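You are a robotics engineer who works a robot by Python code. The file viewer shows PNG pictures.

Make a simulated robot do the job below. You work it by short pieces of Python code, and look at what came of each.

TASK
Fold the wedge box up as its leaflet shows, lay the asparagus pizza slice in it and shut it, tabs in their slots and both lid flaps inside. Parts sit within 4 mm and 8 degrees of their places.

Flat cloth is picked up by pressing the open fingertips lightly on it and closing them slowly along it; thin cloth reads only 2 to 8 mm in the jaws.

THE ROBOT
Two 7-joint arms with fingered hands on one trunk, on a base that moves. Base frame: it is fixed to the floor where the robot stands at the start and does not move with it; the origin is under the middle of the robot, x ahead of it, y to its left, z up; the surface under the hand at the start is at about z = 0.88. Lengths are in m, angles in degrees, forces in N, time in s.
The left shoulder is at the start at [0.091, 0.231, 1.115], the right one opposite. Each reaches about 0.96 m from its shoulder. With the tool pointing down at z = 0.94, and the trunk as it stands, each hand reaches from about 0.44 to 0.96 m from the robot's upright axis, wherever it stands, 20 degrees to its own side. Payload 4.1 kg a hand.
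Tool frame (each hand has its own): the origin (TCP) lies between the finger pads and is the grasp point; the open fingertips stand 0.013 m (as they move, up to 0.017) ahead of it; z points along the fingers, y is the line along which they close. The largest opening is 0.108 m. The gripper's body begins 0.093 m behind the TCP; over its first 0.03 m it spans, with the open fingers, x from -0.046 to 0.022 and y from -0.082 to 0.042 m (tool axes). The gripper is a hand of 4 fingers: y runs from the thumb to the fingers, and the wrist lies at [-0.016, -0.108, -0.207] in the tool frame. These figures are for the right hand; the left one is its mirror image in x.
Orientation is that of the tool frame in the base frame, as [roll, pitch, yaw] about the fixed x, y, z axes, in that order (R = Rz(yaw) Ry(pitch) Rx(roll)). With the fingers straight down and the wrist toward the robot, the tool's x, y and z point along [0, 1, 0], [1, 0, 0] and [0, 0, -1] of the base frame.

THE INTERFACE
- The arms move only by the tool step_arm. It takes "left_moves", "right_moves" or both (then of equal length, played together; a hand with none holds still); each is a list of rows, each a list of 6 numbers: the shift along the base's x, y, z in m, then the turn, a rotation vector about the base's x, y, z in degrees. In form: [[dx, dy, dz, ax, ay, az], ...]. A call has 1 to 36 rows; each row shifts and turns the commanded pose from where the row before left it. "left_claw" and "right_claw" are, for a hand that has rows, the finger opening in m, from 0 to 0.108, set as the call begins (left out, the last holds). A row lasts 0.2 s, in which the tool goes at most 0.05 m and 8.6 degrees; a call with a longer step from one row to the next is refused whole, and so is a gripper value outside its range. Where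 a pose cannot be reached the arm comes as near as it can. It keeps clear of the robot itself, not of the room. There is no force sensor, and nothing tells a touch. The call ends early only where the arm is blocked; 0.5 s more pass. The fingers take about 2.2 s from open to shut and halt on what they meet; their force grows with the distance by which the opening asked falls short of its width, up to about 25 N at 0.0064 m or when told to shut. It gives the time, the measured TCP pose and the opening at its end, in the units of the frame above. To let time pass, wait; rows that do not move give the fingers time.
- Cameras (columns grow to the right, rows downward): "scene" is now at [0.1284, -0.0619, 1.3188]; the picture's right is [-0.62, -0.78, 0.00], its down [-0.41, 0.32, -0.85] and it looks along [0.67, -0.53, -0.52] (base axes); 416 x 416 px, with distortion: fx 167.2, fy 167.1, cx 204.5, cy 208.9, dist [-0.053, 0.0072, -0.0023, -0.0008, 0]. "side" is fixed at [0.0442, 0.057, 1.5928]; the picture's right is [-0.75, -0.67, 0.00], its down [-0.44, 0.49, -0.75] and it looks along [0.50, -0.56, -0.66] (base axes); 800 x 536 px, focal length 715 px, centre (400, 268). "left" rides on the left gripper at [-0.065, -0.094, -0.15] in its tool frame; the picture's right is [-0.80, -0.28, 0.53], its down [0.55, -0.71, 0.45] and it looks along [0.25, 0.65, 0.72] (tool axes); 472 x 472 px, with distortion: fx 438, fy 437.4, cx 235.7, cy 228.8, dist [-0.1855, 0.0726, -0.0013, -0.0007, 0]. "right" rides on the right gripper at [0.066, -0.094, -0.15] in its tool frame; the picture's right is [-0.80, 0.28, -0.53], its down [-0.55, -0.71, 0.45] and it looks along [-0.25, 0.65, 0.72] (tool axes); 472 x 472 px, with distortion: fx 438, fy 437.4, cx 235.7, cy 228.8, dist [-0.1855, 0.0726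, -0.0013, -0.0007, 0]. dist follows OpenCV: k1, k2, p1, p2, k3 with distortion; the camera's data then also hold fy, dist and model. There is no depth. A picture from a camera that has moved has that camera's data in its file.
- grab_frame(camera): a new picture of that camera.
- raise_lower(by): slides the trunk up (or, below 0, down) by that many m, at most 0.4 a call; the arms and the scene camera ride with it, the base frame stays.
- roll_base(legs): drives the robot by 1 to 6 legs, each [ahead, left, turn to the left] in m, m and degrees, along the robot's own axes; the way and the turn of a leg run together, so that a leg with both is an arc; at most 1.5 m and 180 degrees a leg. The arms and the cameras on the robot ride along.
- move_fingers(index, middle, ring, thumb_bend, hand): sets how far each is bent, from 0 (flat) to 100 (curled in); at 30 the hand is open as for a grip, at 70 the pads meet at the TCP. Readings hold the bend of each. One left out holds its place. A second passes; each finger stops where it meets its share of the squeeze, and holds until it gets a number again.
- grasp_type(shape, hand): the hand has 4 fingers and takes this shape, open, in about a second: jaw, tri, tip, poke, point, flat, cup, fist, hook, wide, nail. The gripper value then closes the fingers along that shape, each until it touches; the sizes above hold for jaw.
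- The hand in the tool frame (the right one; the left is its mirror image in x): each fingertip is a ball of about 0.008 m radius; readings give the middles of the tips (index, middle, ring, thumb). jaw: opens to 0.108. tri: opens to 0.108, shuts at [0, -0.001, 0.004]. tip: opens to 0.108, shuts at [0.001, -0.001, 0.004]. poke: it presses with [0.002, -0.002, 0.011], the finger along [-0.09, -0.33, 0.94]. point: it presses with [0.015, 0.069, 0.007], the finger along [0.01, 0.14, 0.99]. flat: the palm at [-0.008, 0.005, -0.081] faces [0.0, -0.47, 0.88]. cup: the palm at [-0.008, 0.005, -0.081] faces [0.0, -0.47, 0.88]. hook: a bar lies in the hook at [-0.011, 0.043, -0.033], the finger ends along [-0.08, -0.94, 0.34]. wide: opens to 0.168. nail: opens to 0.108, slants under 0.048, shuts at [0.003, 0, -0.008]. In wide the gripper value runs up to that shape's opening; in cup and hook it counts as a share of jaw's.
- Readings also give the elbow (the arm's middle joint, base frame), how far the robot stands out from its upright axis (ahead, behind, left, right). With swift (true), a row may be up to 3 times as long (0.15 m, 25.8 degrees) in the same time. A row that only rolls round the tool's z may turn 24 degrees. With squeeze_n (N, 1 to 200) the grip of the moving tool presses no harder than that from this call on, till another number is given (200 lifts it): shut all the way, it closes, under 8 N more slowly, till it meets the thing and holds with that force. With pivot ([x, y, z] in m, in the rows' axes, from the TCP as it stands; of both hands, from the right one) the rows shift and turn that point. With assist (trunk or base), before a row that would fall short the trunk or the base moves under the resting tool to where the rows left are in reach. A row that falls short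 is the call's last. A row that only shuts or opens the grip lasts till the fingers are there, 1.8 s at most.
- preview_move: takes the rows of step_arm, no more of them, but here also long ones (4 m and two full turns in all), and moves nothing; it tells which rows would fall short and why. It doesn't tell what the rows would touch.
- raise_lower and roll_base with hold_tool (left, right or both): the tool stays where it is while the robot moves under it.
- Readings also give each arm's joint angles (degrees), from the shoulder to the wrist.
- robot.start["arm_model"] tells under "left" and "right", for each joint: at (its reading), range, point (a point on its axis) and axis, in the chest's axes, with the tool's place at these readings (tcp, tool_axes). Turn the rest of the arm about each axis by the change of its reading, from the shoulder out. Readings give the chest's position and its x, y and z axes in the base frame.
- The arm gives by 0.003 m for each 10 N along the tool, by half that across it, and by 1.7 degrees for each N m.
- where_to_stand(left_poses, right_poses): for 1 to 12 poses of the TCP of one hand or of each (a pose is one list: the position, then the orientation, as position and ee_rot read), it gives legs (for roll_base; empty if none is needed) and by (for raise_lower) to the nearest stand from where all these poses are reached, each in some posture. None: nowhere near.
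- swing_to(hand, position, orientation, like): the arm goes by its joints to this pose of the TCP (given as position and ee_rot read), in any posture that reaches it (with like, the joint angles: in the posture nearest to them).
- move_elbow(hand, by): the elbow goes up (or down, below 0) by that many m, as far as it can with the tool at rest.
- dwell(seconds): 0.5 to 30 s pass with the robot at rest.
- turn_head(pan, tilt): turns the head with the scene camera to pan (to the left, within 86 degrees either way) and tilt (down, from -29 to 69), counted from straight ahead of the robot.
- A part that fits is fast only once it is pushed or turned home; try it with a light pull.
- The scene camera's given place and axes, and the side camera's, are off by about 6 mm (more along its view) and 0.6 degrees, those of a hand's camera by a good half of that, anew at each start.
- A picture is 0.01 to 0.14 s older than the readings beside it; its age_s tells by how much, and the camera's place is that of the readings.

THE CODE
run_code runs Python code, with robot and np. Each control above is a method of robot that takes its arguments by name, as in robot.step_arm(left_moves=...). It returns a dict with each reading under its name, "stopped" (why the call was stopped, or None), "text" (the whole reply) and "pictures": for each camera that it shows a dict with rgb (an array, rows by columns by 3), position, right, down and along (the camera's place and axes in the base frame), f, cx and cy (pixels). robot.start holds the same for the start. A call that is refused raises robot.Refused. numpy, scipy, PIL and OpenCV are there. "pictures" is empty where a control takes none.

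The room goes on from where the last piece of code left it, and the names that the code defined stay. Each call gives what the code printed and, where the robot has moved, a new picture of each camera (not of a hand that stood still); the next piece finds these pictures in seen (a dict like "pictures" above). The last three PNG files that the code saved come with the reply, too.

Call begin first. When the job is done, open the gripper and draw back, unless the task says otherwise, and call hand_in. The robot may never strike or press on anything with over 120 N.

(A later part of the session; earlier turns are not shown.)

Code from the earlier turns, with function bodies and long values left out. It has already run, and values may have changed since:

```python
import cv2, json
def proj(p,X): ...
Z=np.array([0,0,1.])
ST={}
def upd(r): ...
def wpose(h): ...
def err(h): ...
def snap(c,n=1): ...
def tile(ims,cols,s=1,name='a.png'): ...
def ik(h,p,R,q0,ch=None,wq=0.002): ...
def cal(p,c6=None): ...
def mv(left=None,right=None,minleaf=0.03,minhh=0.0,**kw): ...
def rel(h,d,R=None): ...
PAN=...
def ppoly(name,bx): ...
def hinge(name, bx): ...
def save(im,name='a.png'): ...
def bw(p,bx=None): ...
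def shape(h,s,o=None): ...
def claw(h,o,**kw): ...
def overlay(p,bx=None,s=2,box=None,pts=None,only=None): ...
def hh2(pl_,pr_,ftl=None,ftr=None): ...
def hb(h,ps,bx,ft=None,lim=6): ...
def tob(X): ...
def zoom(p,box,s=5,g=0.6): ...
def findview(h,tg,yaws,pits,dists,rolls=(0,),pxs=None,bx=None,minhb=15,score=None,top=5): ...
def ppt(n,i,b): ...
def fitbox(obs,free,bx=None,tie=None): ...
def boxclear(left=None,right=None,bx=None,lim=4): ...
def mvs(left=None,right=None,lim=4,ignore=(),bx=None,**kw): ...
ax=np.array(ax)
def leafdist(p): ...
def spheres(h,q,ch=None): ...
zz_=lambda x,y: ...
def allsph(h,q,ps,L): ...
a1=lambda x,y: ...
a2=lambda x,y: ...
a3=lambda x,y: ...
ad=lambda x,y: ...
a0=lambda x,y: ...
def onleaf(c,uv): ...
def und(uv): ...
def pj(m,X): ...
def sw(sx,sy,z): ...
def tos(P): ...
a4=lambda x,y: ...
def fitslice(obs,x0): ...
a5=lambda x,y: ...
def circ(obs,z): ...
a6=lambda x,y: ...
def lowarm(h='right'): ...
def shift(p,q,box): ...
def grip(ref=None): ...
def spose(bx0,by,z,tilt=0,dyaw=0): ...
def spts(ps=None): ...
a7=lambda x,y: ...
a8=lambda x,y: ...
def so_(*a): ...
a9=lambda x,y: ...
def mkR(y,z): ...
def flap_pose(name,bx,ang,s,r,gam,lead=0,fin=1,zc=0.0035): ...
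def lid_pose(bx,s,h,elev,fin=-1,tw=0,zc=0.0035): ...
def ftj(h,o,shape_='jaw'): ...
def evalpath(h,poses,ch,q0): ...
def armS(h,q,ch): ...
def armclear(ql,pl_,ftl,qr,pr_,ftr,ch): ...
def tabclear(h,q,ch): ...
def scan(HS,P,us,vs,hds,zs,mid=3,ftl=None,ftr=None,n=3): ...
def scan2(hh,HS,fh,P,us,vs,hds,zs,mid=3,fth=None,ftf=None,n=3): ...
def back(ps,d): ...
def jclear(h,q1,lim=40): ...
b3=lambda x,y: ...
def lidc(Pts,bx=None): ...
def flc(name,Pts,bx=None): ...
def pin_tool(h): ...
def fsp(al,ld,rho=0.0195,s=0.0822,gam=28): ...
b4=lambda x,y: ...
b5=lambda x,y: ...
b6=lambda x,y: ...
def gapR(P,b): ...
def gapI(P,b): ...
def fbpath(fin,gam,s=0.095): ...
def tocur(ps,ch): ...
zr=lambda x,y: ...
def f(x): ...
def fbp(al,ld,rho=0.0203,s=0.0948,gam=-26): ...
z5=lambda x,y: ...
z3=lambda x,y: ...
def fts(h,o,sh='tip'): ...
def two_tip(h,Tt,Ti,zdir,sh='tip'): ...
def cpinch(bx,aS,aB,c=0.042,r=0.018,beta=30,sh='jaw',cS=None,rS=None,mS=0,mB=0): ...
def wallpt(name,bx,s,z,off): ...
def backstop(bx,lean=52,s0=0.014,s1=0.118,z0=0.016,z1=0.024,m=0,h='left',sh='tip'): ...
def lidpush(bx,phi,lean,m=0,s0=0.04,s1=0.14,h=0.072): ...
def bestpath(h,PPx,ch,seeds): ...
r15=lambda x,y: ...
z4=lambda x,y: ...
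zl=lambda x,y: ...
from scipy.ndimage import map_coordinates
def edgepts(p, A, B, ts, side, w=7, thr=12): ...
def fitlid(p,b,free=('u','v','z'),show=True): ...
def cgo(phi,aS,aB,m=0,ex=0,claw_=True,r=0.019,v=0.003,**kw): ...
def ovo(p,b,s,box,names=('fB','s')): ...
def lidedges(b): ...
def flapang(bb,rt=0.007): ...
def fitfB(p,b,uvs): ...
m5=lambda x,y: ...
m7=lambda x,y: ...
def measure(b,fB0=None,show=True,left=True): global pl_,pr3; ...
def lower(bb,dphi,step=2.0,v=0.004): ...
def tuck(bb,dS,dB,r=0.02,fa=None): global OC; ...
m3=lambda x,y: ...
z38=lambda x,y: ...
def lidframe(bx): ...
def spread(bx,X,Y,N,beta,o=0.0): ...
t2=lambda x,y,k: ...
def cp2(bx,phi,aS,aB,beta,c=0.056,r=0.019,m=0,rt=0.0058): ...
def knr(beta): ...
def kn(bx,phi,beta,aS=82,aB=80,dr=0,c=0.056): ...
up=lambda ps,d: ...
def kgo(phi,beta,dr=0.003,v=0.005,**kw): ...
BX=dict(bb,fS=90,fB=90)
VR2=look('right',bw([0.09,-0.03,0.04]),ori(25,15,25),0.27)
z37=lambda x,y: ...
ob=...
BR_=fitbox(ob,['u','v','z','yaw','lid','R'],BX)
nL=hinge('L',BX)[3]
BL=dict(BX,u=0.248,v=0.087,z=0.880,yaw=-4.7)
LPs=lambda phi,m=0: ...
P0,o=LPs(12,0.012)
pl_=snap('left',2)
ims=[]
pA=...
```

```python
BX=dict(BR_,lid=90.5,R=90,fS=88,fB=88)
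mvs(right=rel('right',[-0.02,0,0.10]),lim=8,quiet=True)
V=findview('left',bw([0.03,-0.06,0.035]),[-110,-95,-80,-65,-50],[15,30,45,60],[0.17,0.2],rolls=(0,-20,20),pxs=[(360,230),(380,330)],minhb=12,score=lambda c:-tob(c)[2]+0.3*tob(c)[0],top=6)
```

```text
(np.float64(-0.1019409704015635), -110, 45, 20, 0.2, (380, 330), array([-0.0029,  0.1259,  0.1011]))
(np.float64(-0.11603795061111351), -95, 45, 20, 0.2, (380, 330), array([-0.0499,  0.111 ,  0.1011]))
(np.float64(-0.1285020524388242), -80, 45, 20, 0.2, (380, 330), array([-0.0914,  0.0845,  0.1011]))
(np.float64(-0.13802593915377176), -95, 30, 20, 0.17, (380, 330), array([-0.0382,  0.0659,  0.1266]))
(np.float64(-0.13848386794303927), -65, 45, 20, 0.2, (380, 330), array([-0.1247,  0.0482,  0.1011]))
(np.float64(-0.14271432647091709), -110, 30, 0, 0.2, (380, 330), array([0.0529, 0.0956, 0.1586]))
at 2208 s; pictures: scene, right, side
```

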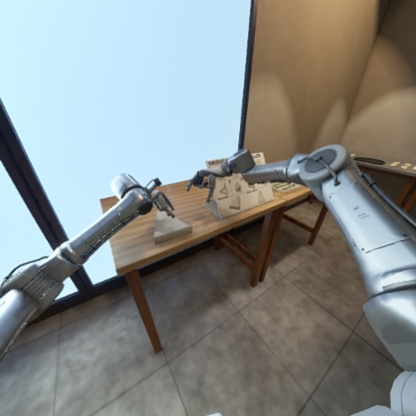

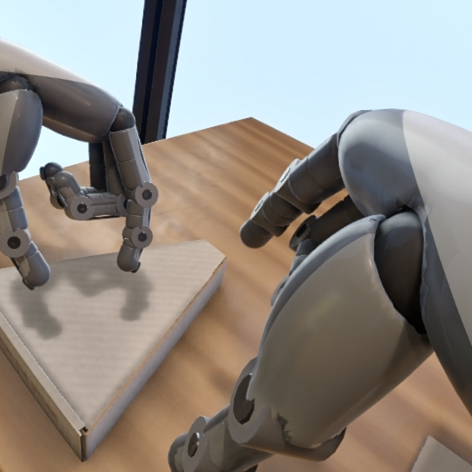

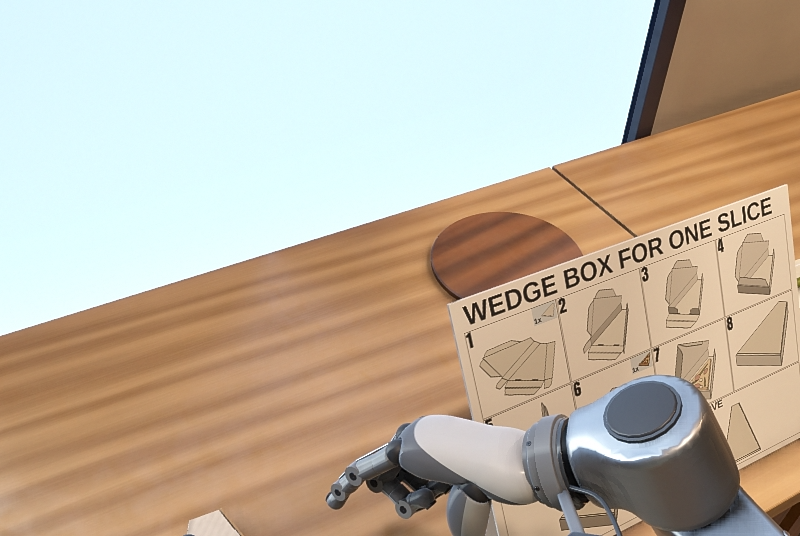

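```python
VLow=V[0][7];print(VLow[0],hb('left',VLow,BX,lim=25))
q,e1,e2=ik('left',*VLow,np.array(ST['left_joint angles'],float));print(q.round(),tabclear('left',q,None))
mvs(left=(VLow[0]+[0,0,0.04],VLow[1]),lim=12,quiet=True)
print(tabclear('left',np.array(ST['left_joint angles']),None))
if tabclear('left',np.array(ST['left_joint angles']),None)>0.07: mvs(left=VLow,lim=10,v=0.015)
pl_=snap('left',4)
save(overlay(pl_,BX,s=3,only=['lid','R','s','L']));
```

```text
[0.3107 0.0339 0.9637] {'lid': {'td': 19, 'ttip': 19, 'tm': 19}}
[ 52.  16. -10.  76.  87. -59. -61.] 0.04886606714390326
0.12707957920187532
left at [0.3128 0.0318 0.9632] err mm [ 2.  -2.1 -0.5] deg [-0.1  0.1  0. ] bend [54.0, 93.0, 95.0, 53.0] elb [0.11 0.52 0.98] q [ 58  31 -32  76 110 -42 -64]
at 2212 s; pictures: scene, left, side, a.png
```

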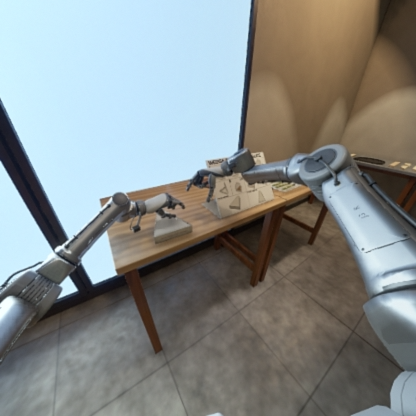

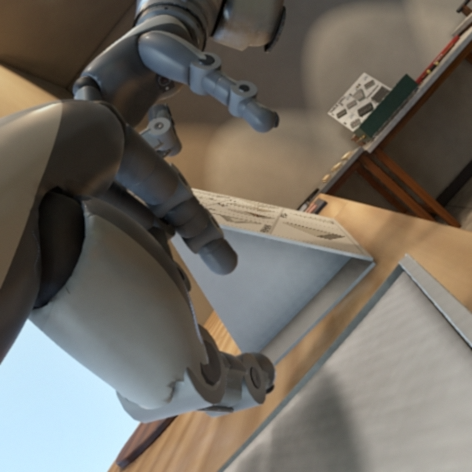

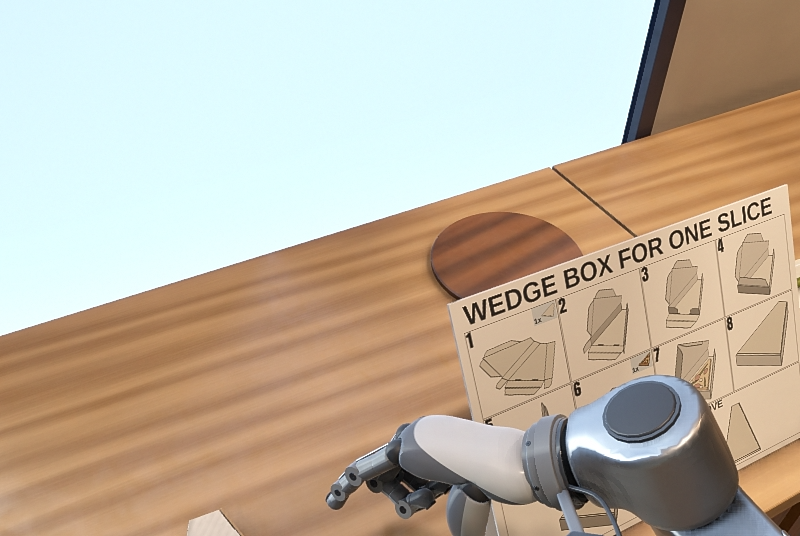

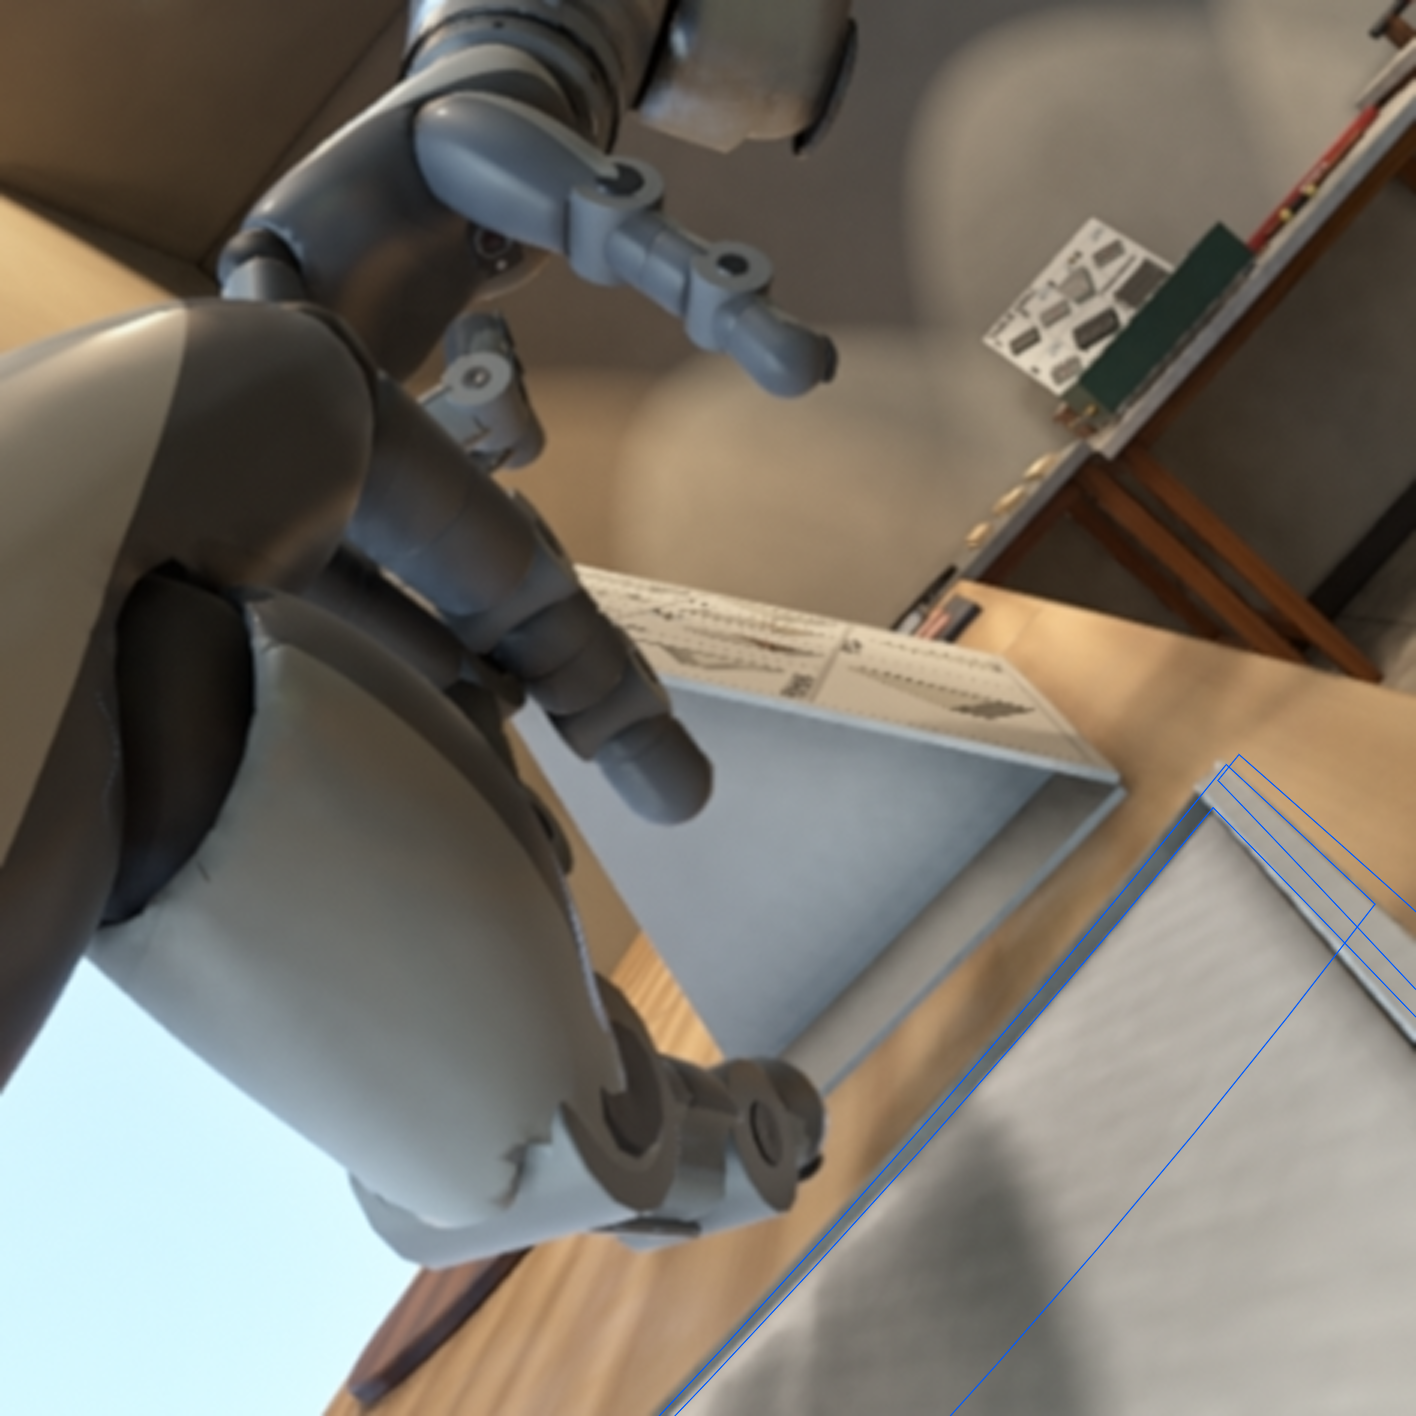

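```python
pc=cal(pl_);g=pl_['rgb'].astype(float)
A,B=ppt('R',2,BX),ppt('R',1,BX)
import matplotlib; matplotlib.use('Agg'); import matplotlib.pyplot as plt
fig,ax=plt.subplots(1,4,figsize=(14,4))
for k,t in enumerate((0.06,0.2,0.45,0.65)):
    zs=np.arange(-0.009,0.005,0.0001);prof=np.zeros((len(zs),3))
    for dt in np.linspace(-0.02,0.02,9):
        uv=proj(pc,(A+(B-A)*(t+dt))+np.outer(zs,Z));prof+=np.array([map_coordinates(g[:,:,c],uv.T[::-1],order=1) for c in range(3)]).T/9
    for c,col in enumerate('rgb'): ax[k].plot(zs*1000,prof[:,c],col)
    P_=A+(B-A)*t;d=pc['position']-P_;nR=hinge('R',BX)[3];ax[k].set_title('t %.2f tan(el) %.2f'%(t,d[2]/(d@nR)));ax[k].grid()
plt.tight_layout();plt.savefig('a.png',dpi=95)
save(zoom(pl_,(340,240,472,372),9,0.8),'b.png')
```

```text
Traceback (most recent call last):
  File "code356", line 3, in <module>
    import matplotlib; matplotlib.use('Agg'); import matplotlib.pyplot as plt
    ^^^^^^^^^^^^^^^^^
ModuleNotFoundError: No module named 'matplotlib'
at 2212 s; pictures: none, as the robot has not moved
```

```python
pc=cal(pl_);g=pl_['rgb'].astype(float);A,B=ppt('R',2,BX),ppt('R',1,BX)
zs=np.arange(-0.007,0.0041,0.0005);print('z mm ',' '.join('%5.1f'%(z*1000) for z in zs))
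for t in(0.06,0.2,0.45,0.65):
    prof=np.zeros((len(zs),3))
    for dt in np.linspace(-0.02,0.02,9):
        uv=proj(pc,(A+(B-A)*(t+dt))+np.outer(zs,Z));prof+=np.array([map_coordinates(g[:,:,c],uv.T[::-1],order=1) for c in range(3)]).T/9
    d=pc['position']-(A+(B-A)*t);print('t',t,'tan el',round(d[2]/(d@hinge('R',BX)[3]),2))
    for c in(0,2): print('     ',' '.join('%5.0f'%v for v in prof[:,c]))
save(zoom(pl_,(340,240,472,372),9,0.8),'b.png')
```

```text
z mm   -7.0  -6.5  -6.0  -5.5  -5.0  -4.5  -4.0  -3.5  -3.0  -2.5  -2.0  -1.5  -1.0  -0.5  -0.0   0.5   1.0   1.5   2.0   2.5   3.0   3.5   4.0
t 0.06 tan el 0.31
        166   168   169   168   167   165   162   151   119    85    77    78    80    82    86    99   125   150   159   160   159   156   154
        152   154   154   154   153   151   148   141   114    87    82    85    87    89    89    90    98   102    97    92    89    87    85
t 0.2 tan el 0.31
        185   186   187   187   185   183   178   170   150   118    96    93    93    95    98   107   121   133   138   136   132   129   126
        169   171   171   171   169   167   162   155   141   115    99    99   101   101   101   100    97    91    85    80    77    75    73
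t 0.45 tan el 0.31
        141   144   147   151   155   161   168   174   176   172   156   127   110   108   111   122   145   169   182   184   184   183   183
        127   130   133   136   140   145   151   156   158   156   146   126   117   117   116   113   114   116   115   112   110   109   108
t 0.65 tan el 0.32
          0     0     0     0     0     0     0     0     0     0     0     0     0     0     0     0     0    19    20    20    39    39    58
          0     0     0     0     0     0     0     0     0     0     0     0     0     0     0     0     0    13    13    13    25    25    36
at 2212 s; pictures: b.png
```

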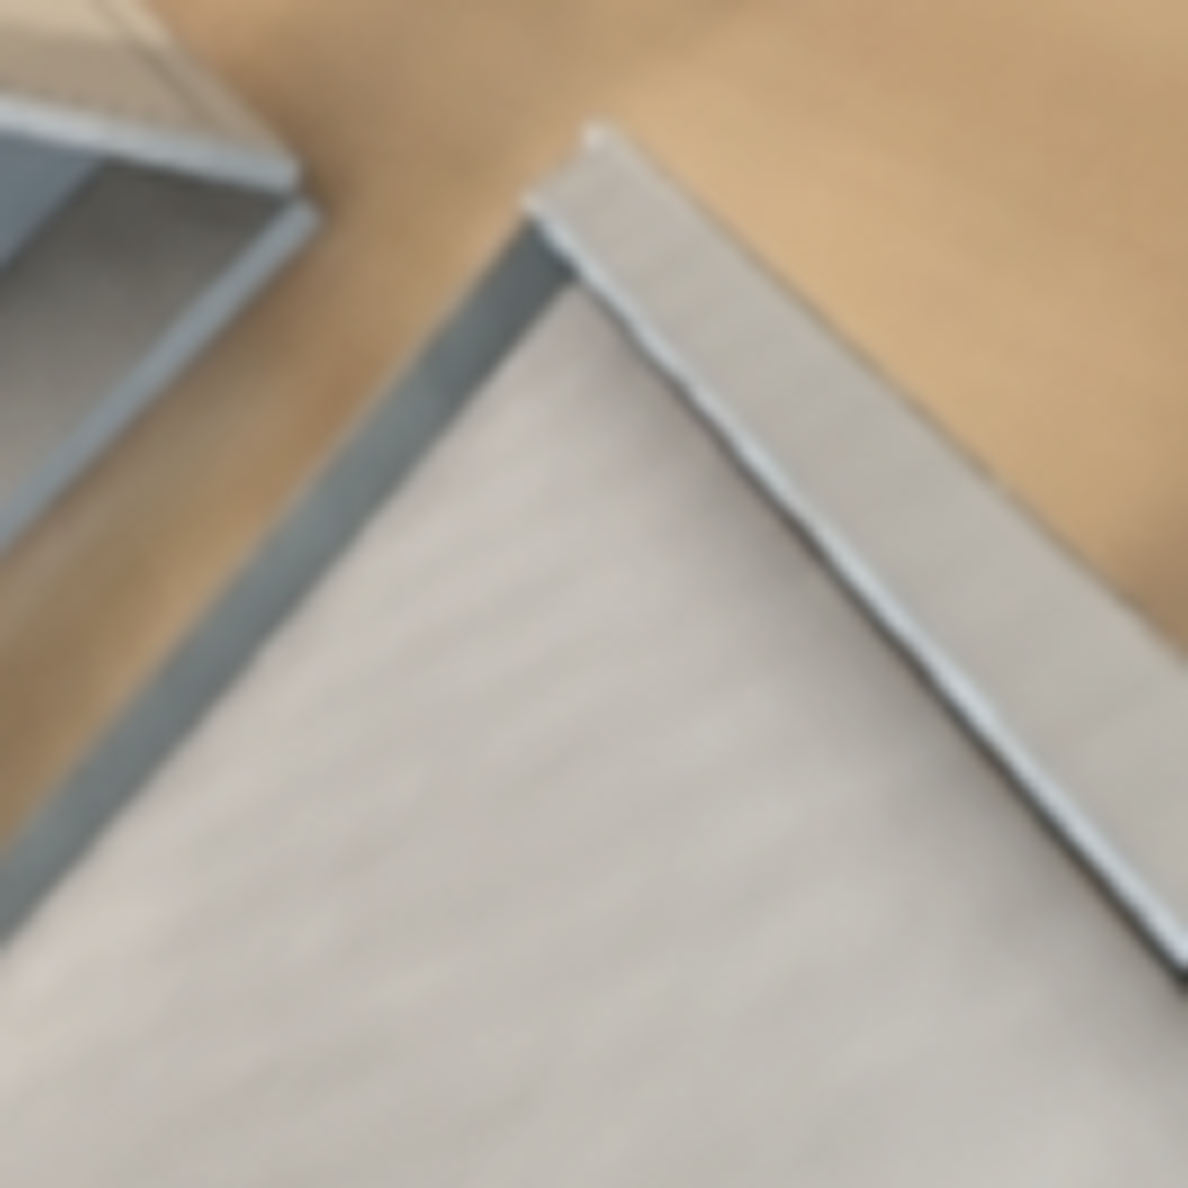

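```python
mvs(left=rel('left',[0,0.02,0.07]),lim=8,quiet=True)
V=findview('left',bw([0.0,0.06,0.02]),[-60,-45,-30,-15],[30,45,60],[0.2,0.24],rolls=(0,-20,20),pxs=[(360,230),(380,330)],minhb=15,score=lambda c:-abs(tob(c)[2]-0.1)-abs(tob(c)[1]-0.14),top=5)
for x in V[:3]:
    q,e1,e2=ik('left',*x[7],np.array(ST['left_joint angles'],float));print(x[7][0],q.round(),round(tabclear('left',q,None),3),boxclear(x[7],None,BX,10))
```

```text
(np.float64(-0.013359143472116392), -45, 30, 20, 0.2, (360, 230), array([-0.1706,  0.1268,  0.1001]))
(np.float64(-0.01632554790657828), -45, 30, 20, 0.24, (360, 230), array([-0.2048,  0.1401,  0.1162]))
(np.float64(-0.024982824420803046), -45, 45, 0, 0.2, (380, 330), array([-0.1514,  0.164 ,  0.099 ]))
(np.float64(-0.028219780269298278), -60, 45, 20, 0.2, (380, 330), array([-0.1635,  0.1543,  0.0861]))
(np.float64(-0.028825054197300776), -60, 30, 20, 0.2, (360, 230), array([-0.1475,  0.1687,  0.1001]))
[0.2672 0.2065 0.9247] [ 32.  20. -32. 118.  -8. -77.  24.] 0.116 {}
[0.234  0.2222 0.9407] [ 28.   9. -25. 125. -12. -83.  10.] 0.146 {}
[0.2781 0.1866 0.9393] [ 24.  -4.  -4. 119.  11. -61.  -8.] 0.083 {}
at 2213 s; pictures: scene, left, side
```

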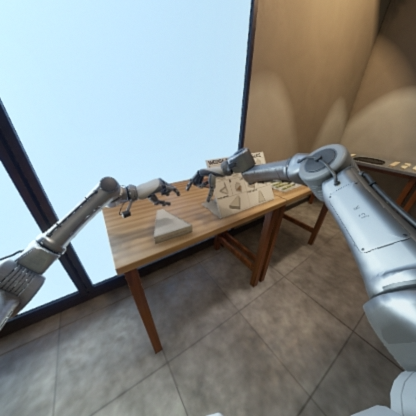

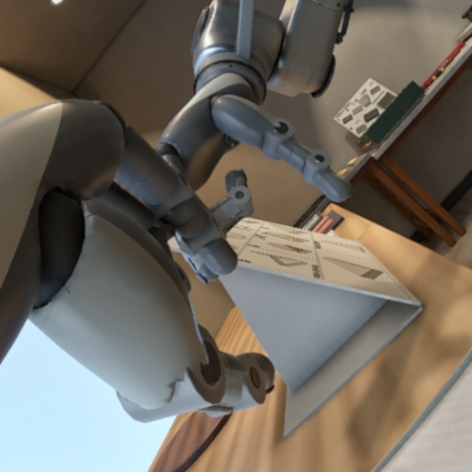

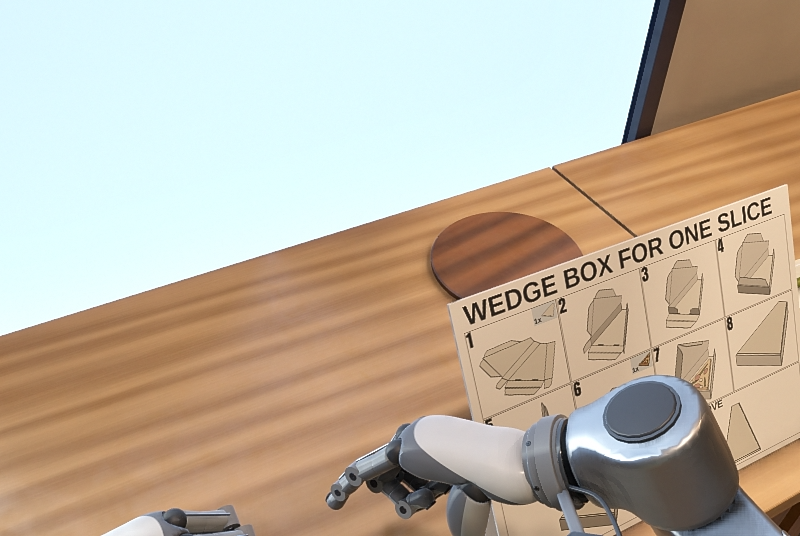

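```python
VB=V[1][7]
mvs(left=(VB[0]+[0,0,0.06],VB[1]),lim=15,quiet=True)
mvs(left=VB,lim=15)
pl_=snap('left',4)
save(overlay(pl_,BX,s=5,only=['L','B','s','lid'],box=(220,60,472,340)));save(zoom(pl_,(220,60,472,340),5,0.7),'b.png')
```

```text
left at [0.2355 0.221  0.9409] err mm [ 1.5 -1.2  0.2] deg [-0.2 -0.1  0.3] bend [54.0, 93.0, 95.0, 53.0] elb [0.05 0.61 0.89] q [ 38  36 -46 127  -5 -83  43]
at 2216 s; pictures: scene, left, side, a.png, b.png
```

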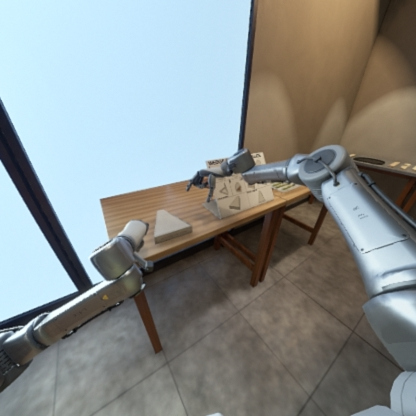

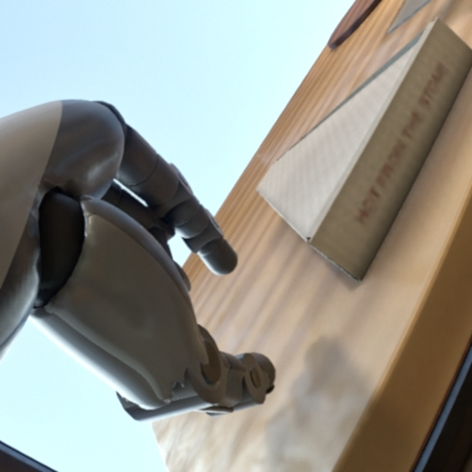

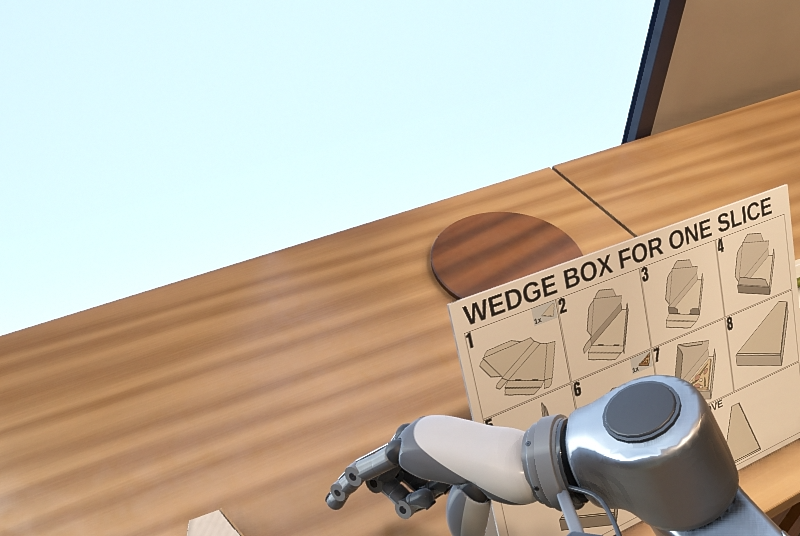

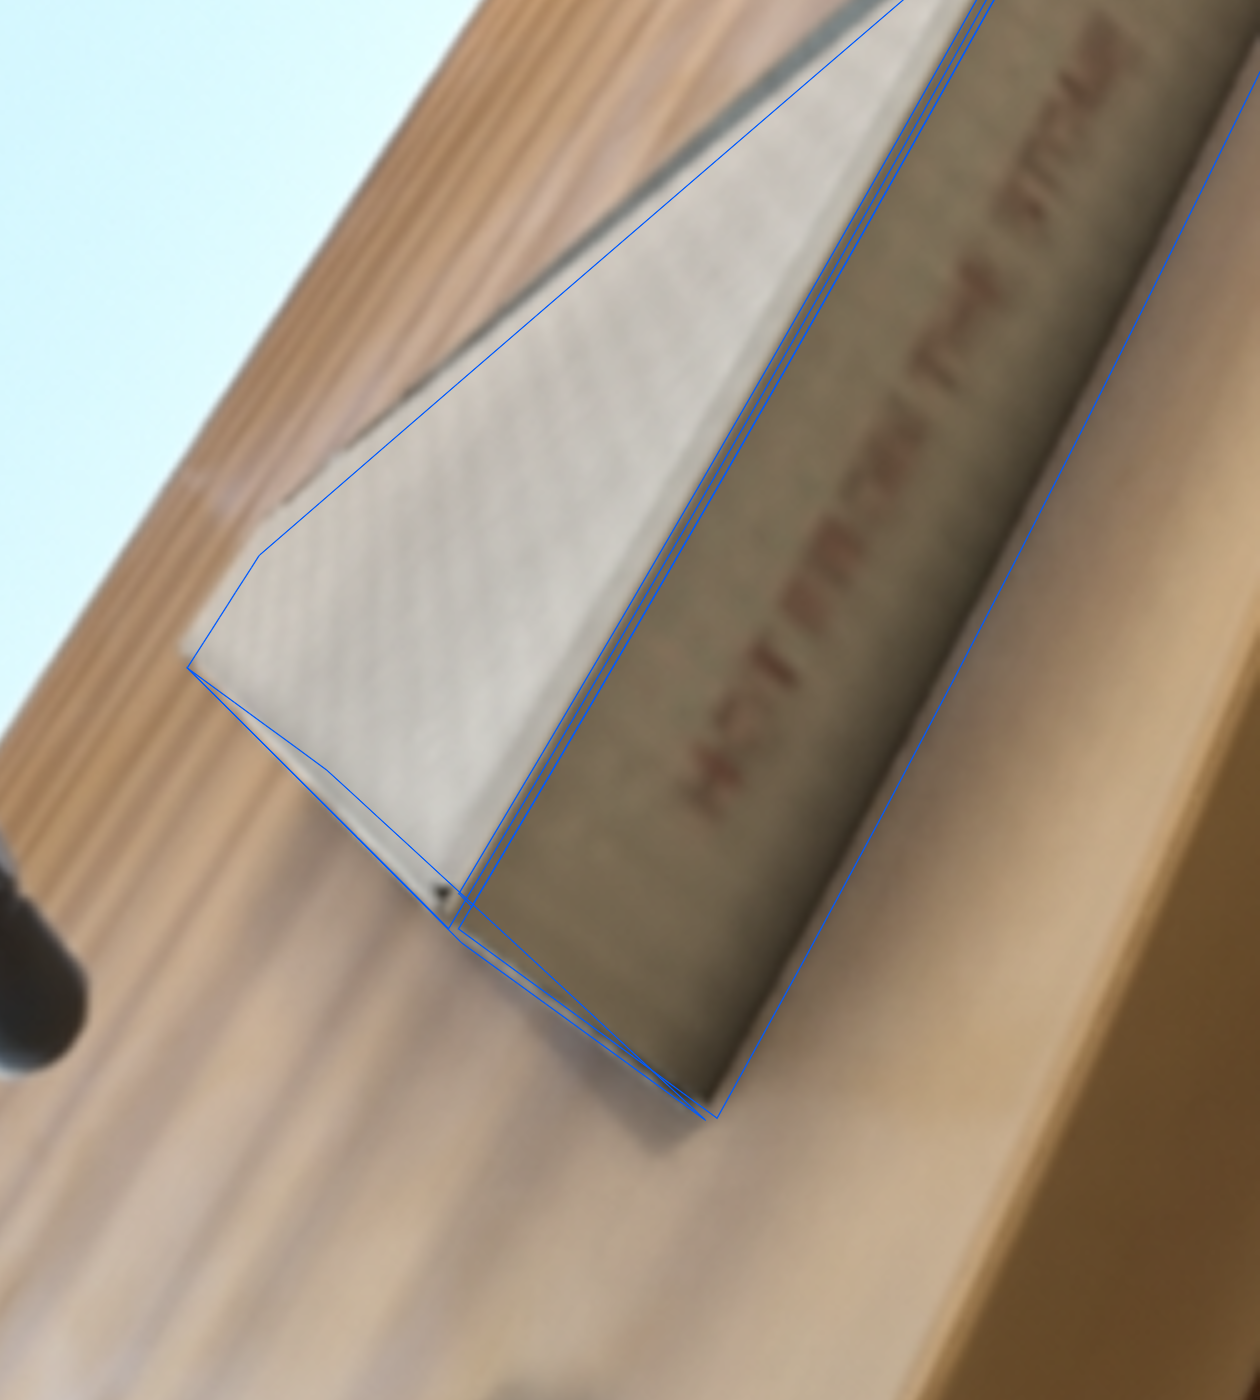

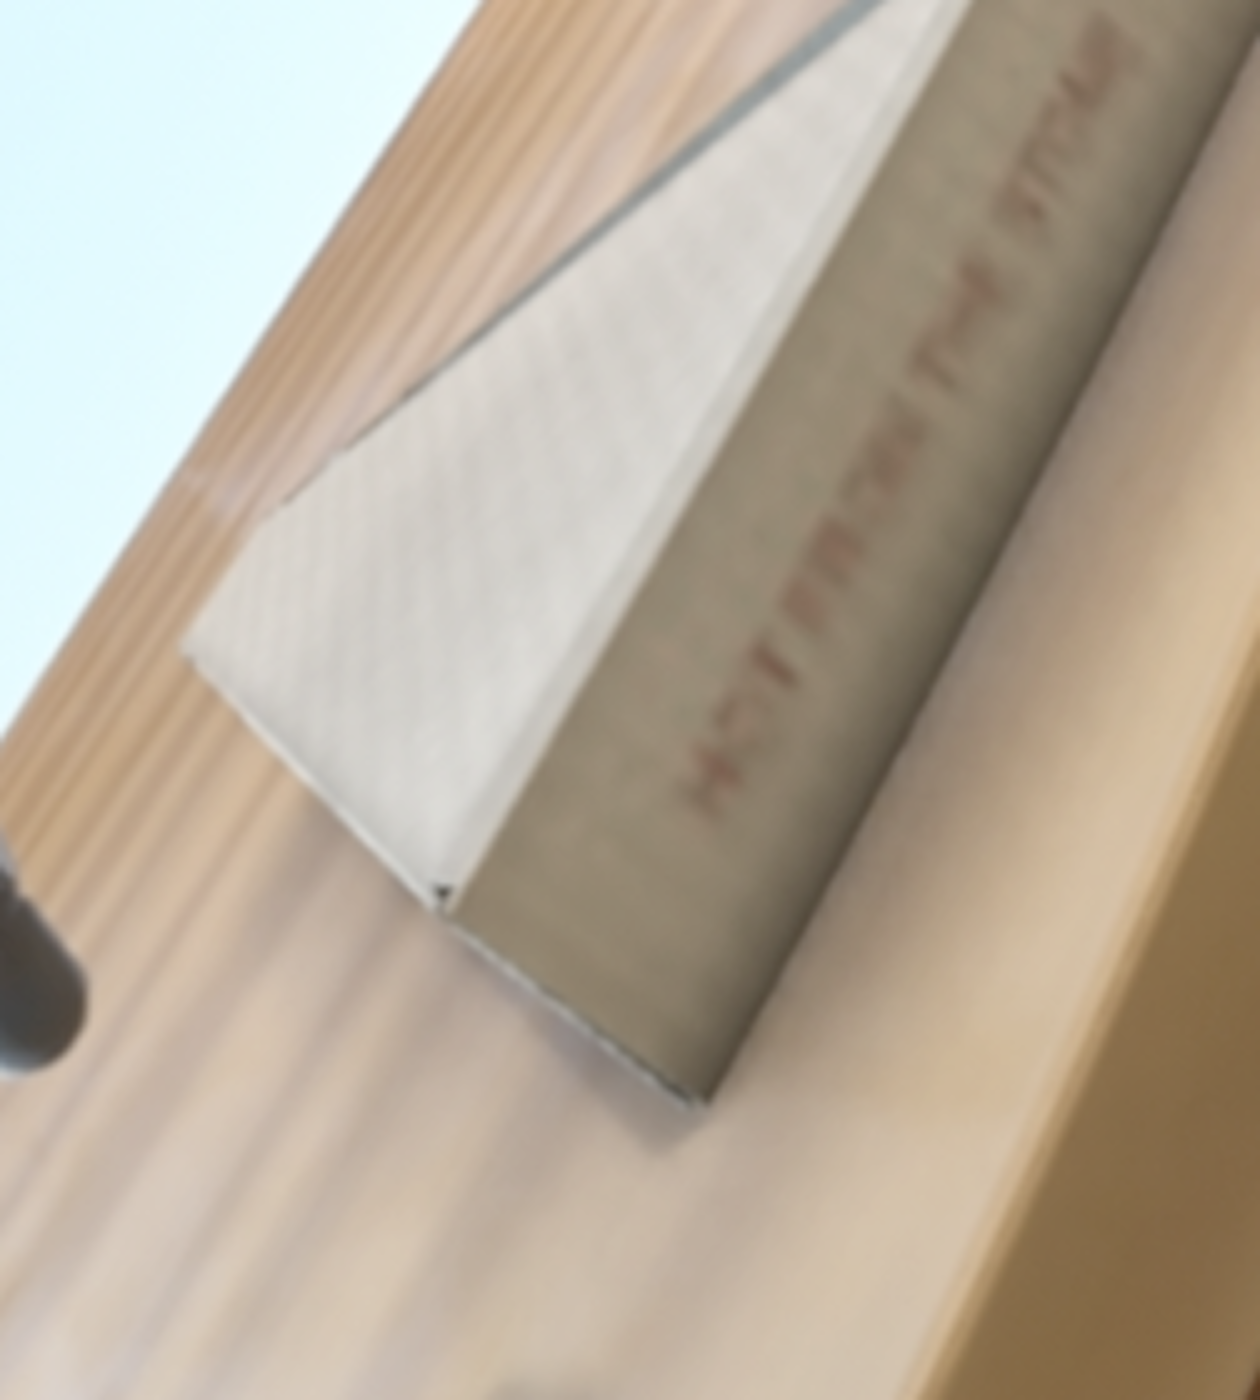

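```python
mvs(left=rel('left',[0,0,0.10]),lim=15,quiet=True)
print(wpose('right')[0])
shape('right','poke')
for b_ in(76,82,88):
    upd(robot.move_fingers(index=b_,hand='right'));upd(robot.dwell(seconds=1));print(b_,ST['right_bend'],np.round(np.array(ST['right_fingertips'])*1000,1).tolist())
upd(robot.move_fingers(index=70,hand='right'));upd(robot.move_fingers(index=80,hand='right'));upd(robot.dwell(seconds=1));print(ST['right_bend'],np.round(np.array(ST['right_fingertips'])*1000,1).tolist())
pS=snap('side');save(zoom(pS,(310,400,510,536),6,0.8))
```

```text
[ 0.282  -0.0517  1.042 ]
76 [76.0, 93.0, 95.0, 100.0] [[5.6, -5.7, -5.9], [-9.7, -4.5, -49.6], [-27.2, -8.5, -59.3], [6.2, -2.5, -41.8]]
82 [81.0, 93.0, 95.0, 100.0] [[4.9, -12.7, -18.0], [-9.7, -4.5, -49.6], [-27.2, -8.5, -59.3], [6.5, -2.3, -41.9]]
88 [82.0, 93.0, 95.0, 100.0] [[4.7, -13.1, -19.0], [-9.7, -4.5, -49.6], [-27.2, -8.5, -59.3], [5.4, -2.6, -43.5]]
[80.0, 93.0, 95.0, 100.0] [[5.2, -12.1, -15.4], [-9.7, -4.5, -49.6], [-27.2, -8.5, -59.3], [6.1, -3.8, -41.8]]
at 2229 s; pictures: scene, right, left, side, a.png
```

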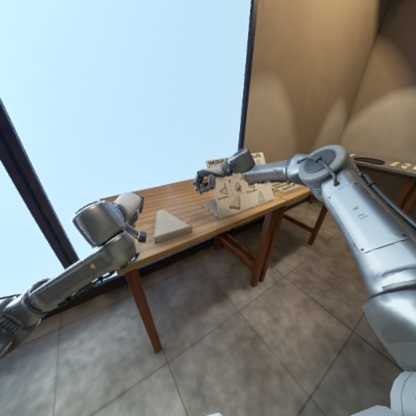

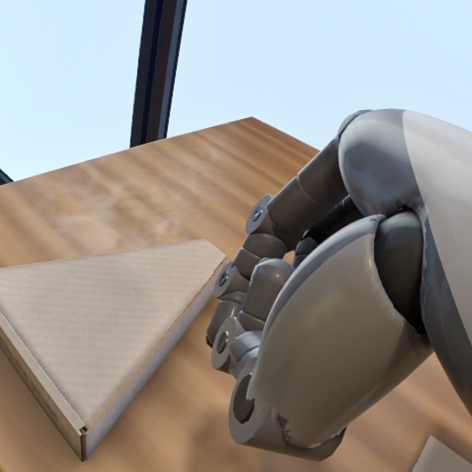

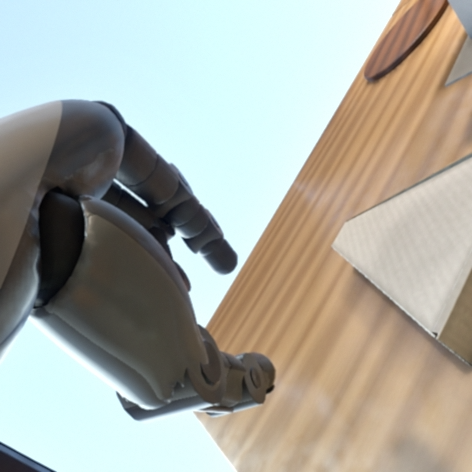

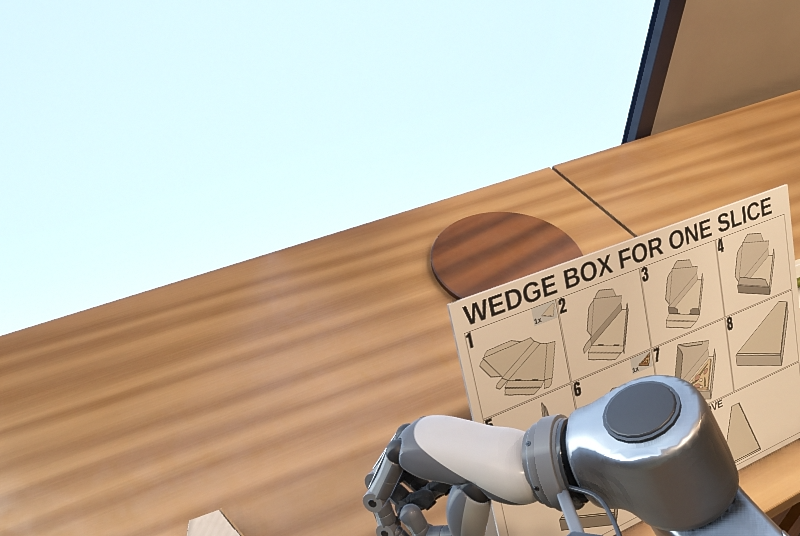

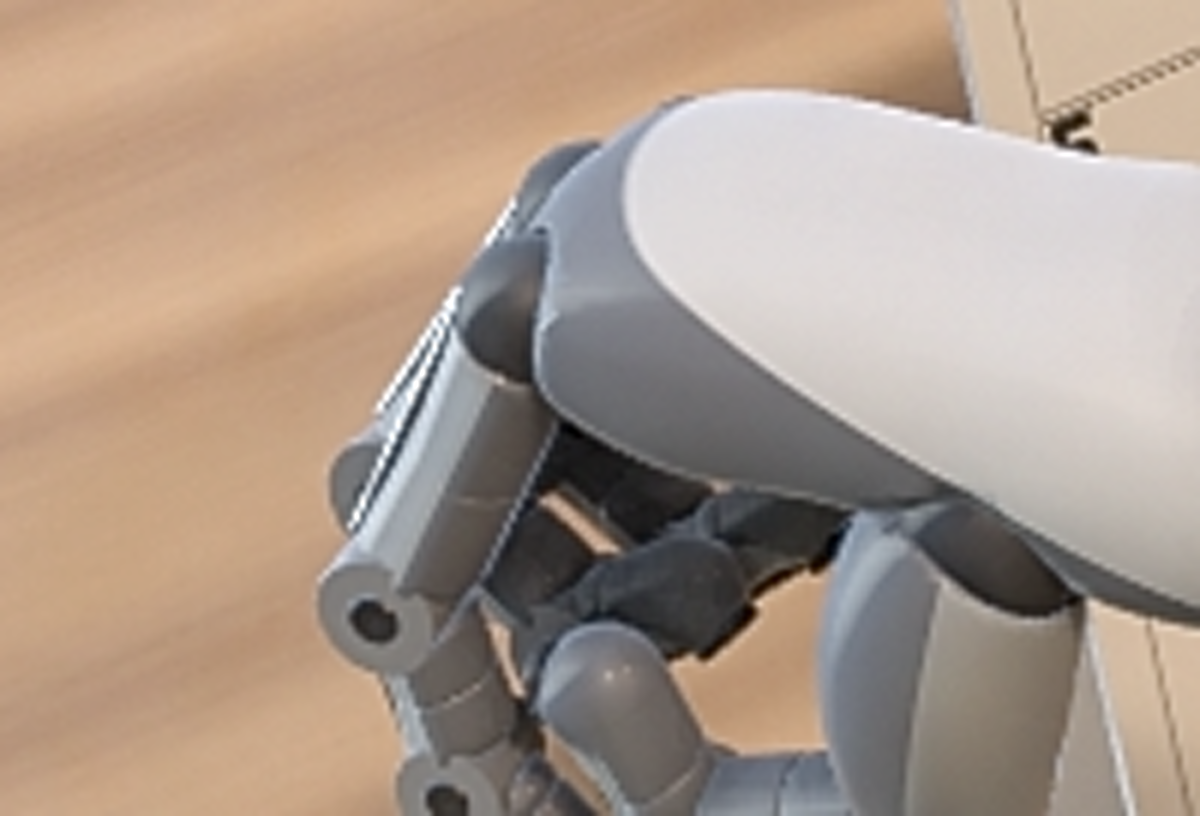

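```python
import inspect, time
ps=snap('side',2); pc=snap('scene',1); pl=snap('left',2); pr=snap('right',2)
save(ps['rgb'],'a.png')
tile([pl,pr],2,1.5,'b.png')
save(cv2.resize(pc['rgb'],None,fx=2,fy=2,interpolation=cv2.INTER_CUBIC),'c.png')
print(wpose('left'),wpose('right'))
print(VLow)
print(VR2)
print(PAN.keys() if hasattr(PAN,'keys') else PAN)
for n in PAN:
    print(n, np.round(tob(ppoly(n,BX))*1000,1).tolist())
```

```text
(array([0.2357, 0.22  , 1.0404]), Rotation.from_matrix(array([[ 0.5386,  0.6148,  0.5761],
                            [ 0.7896, -0.6069, -0.0905],
                            [ 0.294 ,  0.5037, -0.8123]]))) (array([ 0.282 , -0.0517,  1.0421]), Rotation.from_matrix(array([[-0.482 ,  0.8755,  0.0334],
                            [ 0.7744,  0.4078,  0.4838],
                            [ 0.4099,  0.2591, -0.8746]])))
(array([0.3107, 0.0339, 0.9637]), Rotation.from_matrix(array([[ 0.9657, -0.2418,  0.0941],
                            [-0.0941, -0.6645, -0.7414],
                            [ 0.2418,  0.7071, -0.6645]])))
(array([ 0.3046, -0.0493,  0.9451]), Rotation.from_matrix(array([[-0.4822,  0.8754,  0.034 ],
                            [ 0.7752,  0.4082,  0.4822],
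                            [ 0.4082,  0.2588, -0.8754]])))
dict_keys(['base', 'R', 'eR', 'L', 'eL', 'lid', 'fS', 'fB', 'B', 's', 'I', 'sl1', 'sl2'])
base [[0.0, 85.9, 0.0], [0.0, -86.5, 0.0], [204.2, -15.8, 0.0], [203.6, 17.5, 0.0]]
R [[204.2, -15.8, 0.0], [205.1, -15.5, 34.5], [2.5, -86.6, 35.5], [2.1, -86.8, 1.0]]
eR [[1.9, -86.8, 1.5], [2.2, -86.7, 34.4], [2.6, -54.7, 33.7], [2.7, -37.1, 23.6], [2.5, -37.0, 0.1]]
L [[203.3, 18.7, -0.0], [203.4, 18.7, 35.2], [0.3, 86.8, 35.2], [1.4, 86.5, 0.4]]
eL [[1.2, 86.5, 1.0], [0.6, 86.8, 34.3], [1.4, 55.7, 35.2], [2.0, 37.9, 25.3], [2.4, 37.0, 3.5]]
lid [[203.4, 18.7, 35.2], [205.6, -10.0, 34.9], [8.7, -80.6, 33.9], [5.4, 85.0, 35.3]]
fS [[164.4, -25.2, 34.7], [128.0, -39.2, 3.6], [32.9, -73.3, 2.6], [20.9, -77.2, 15.7], [14.6, -78.9, 33.9]]
fB [[7.8, -73.4, 33.9], [7.1, -65.2, 15.7], [6.5, -52.1, 3.6], [5.4, 41.4, 5.0], [6.0, 76.3, 35.2]]
B [[0.0, 85.9, 0.0], [0.0, -86.2, 0.0], [0.0, -86.2, 36.4], [0.0, 85.9, 36.4]]
s [[0.0, 83.2, 36.4], [0.0, -82.5, 36.4], [5.2, -80.7, 36.4], [5.2, 81.4, 36.4]]
I [[5.2, 81.4, 36.4], [5.2, -80.7, 36.4], [5.2, -68.9, 2.1], [5.2, -53.1, 2.1], [5.2, -51.3, 0.0], [5.2, -28.6, 0.0], [5.2, -26.8, 2.1], [5.2, 27.5, 2.1], [5.2, 29.3, 0.0], [5.2, 52.3, 0.0], [5.2, 54.1, 2.1], [5.2, 68.7, 2.1]]
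sl1 [[7.0, 54.4, 0.0], [7.0, 26.2, 0.0], [3.0, 26.2, 0.0], [3.0, 54.4, 0.0]]
sl2 [[7.0, -26.5, 0.0], [7.0, -54.7, 0.0], [3.0, -54.7, 0.0], [3.0, -26.5, 0.0]]
at 2229 s; pictures: a.png, b.png, c.png
```

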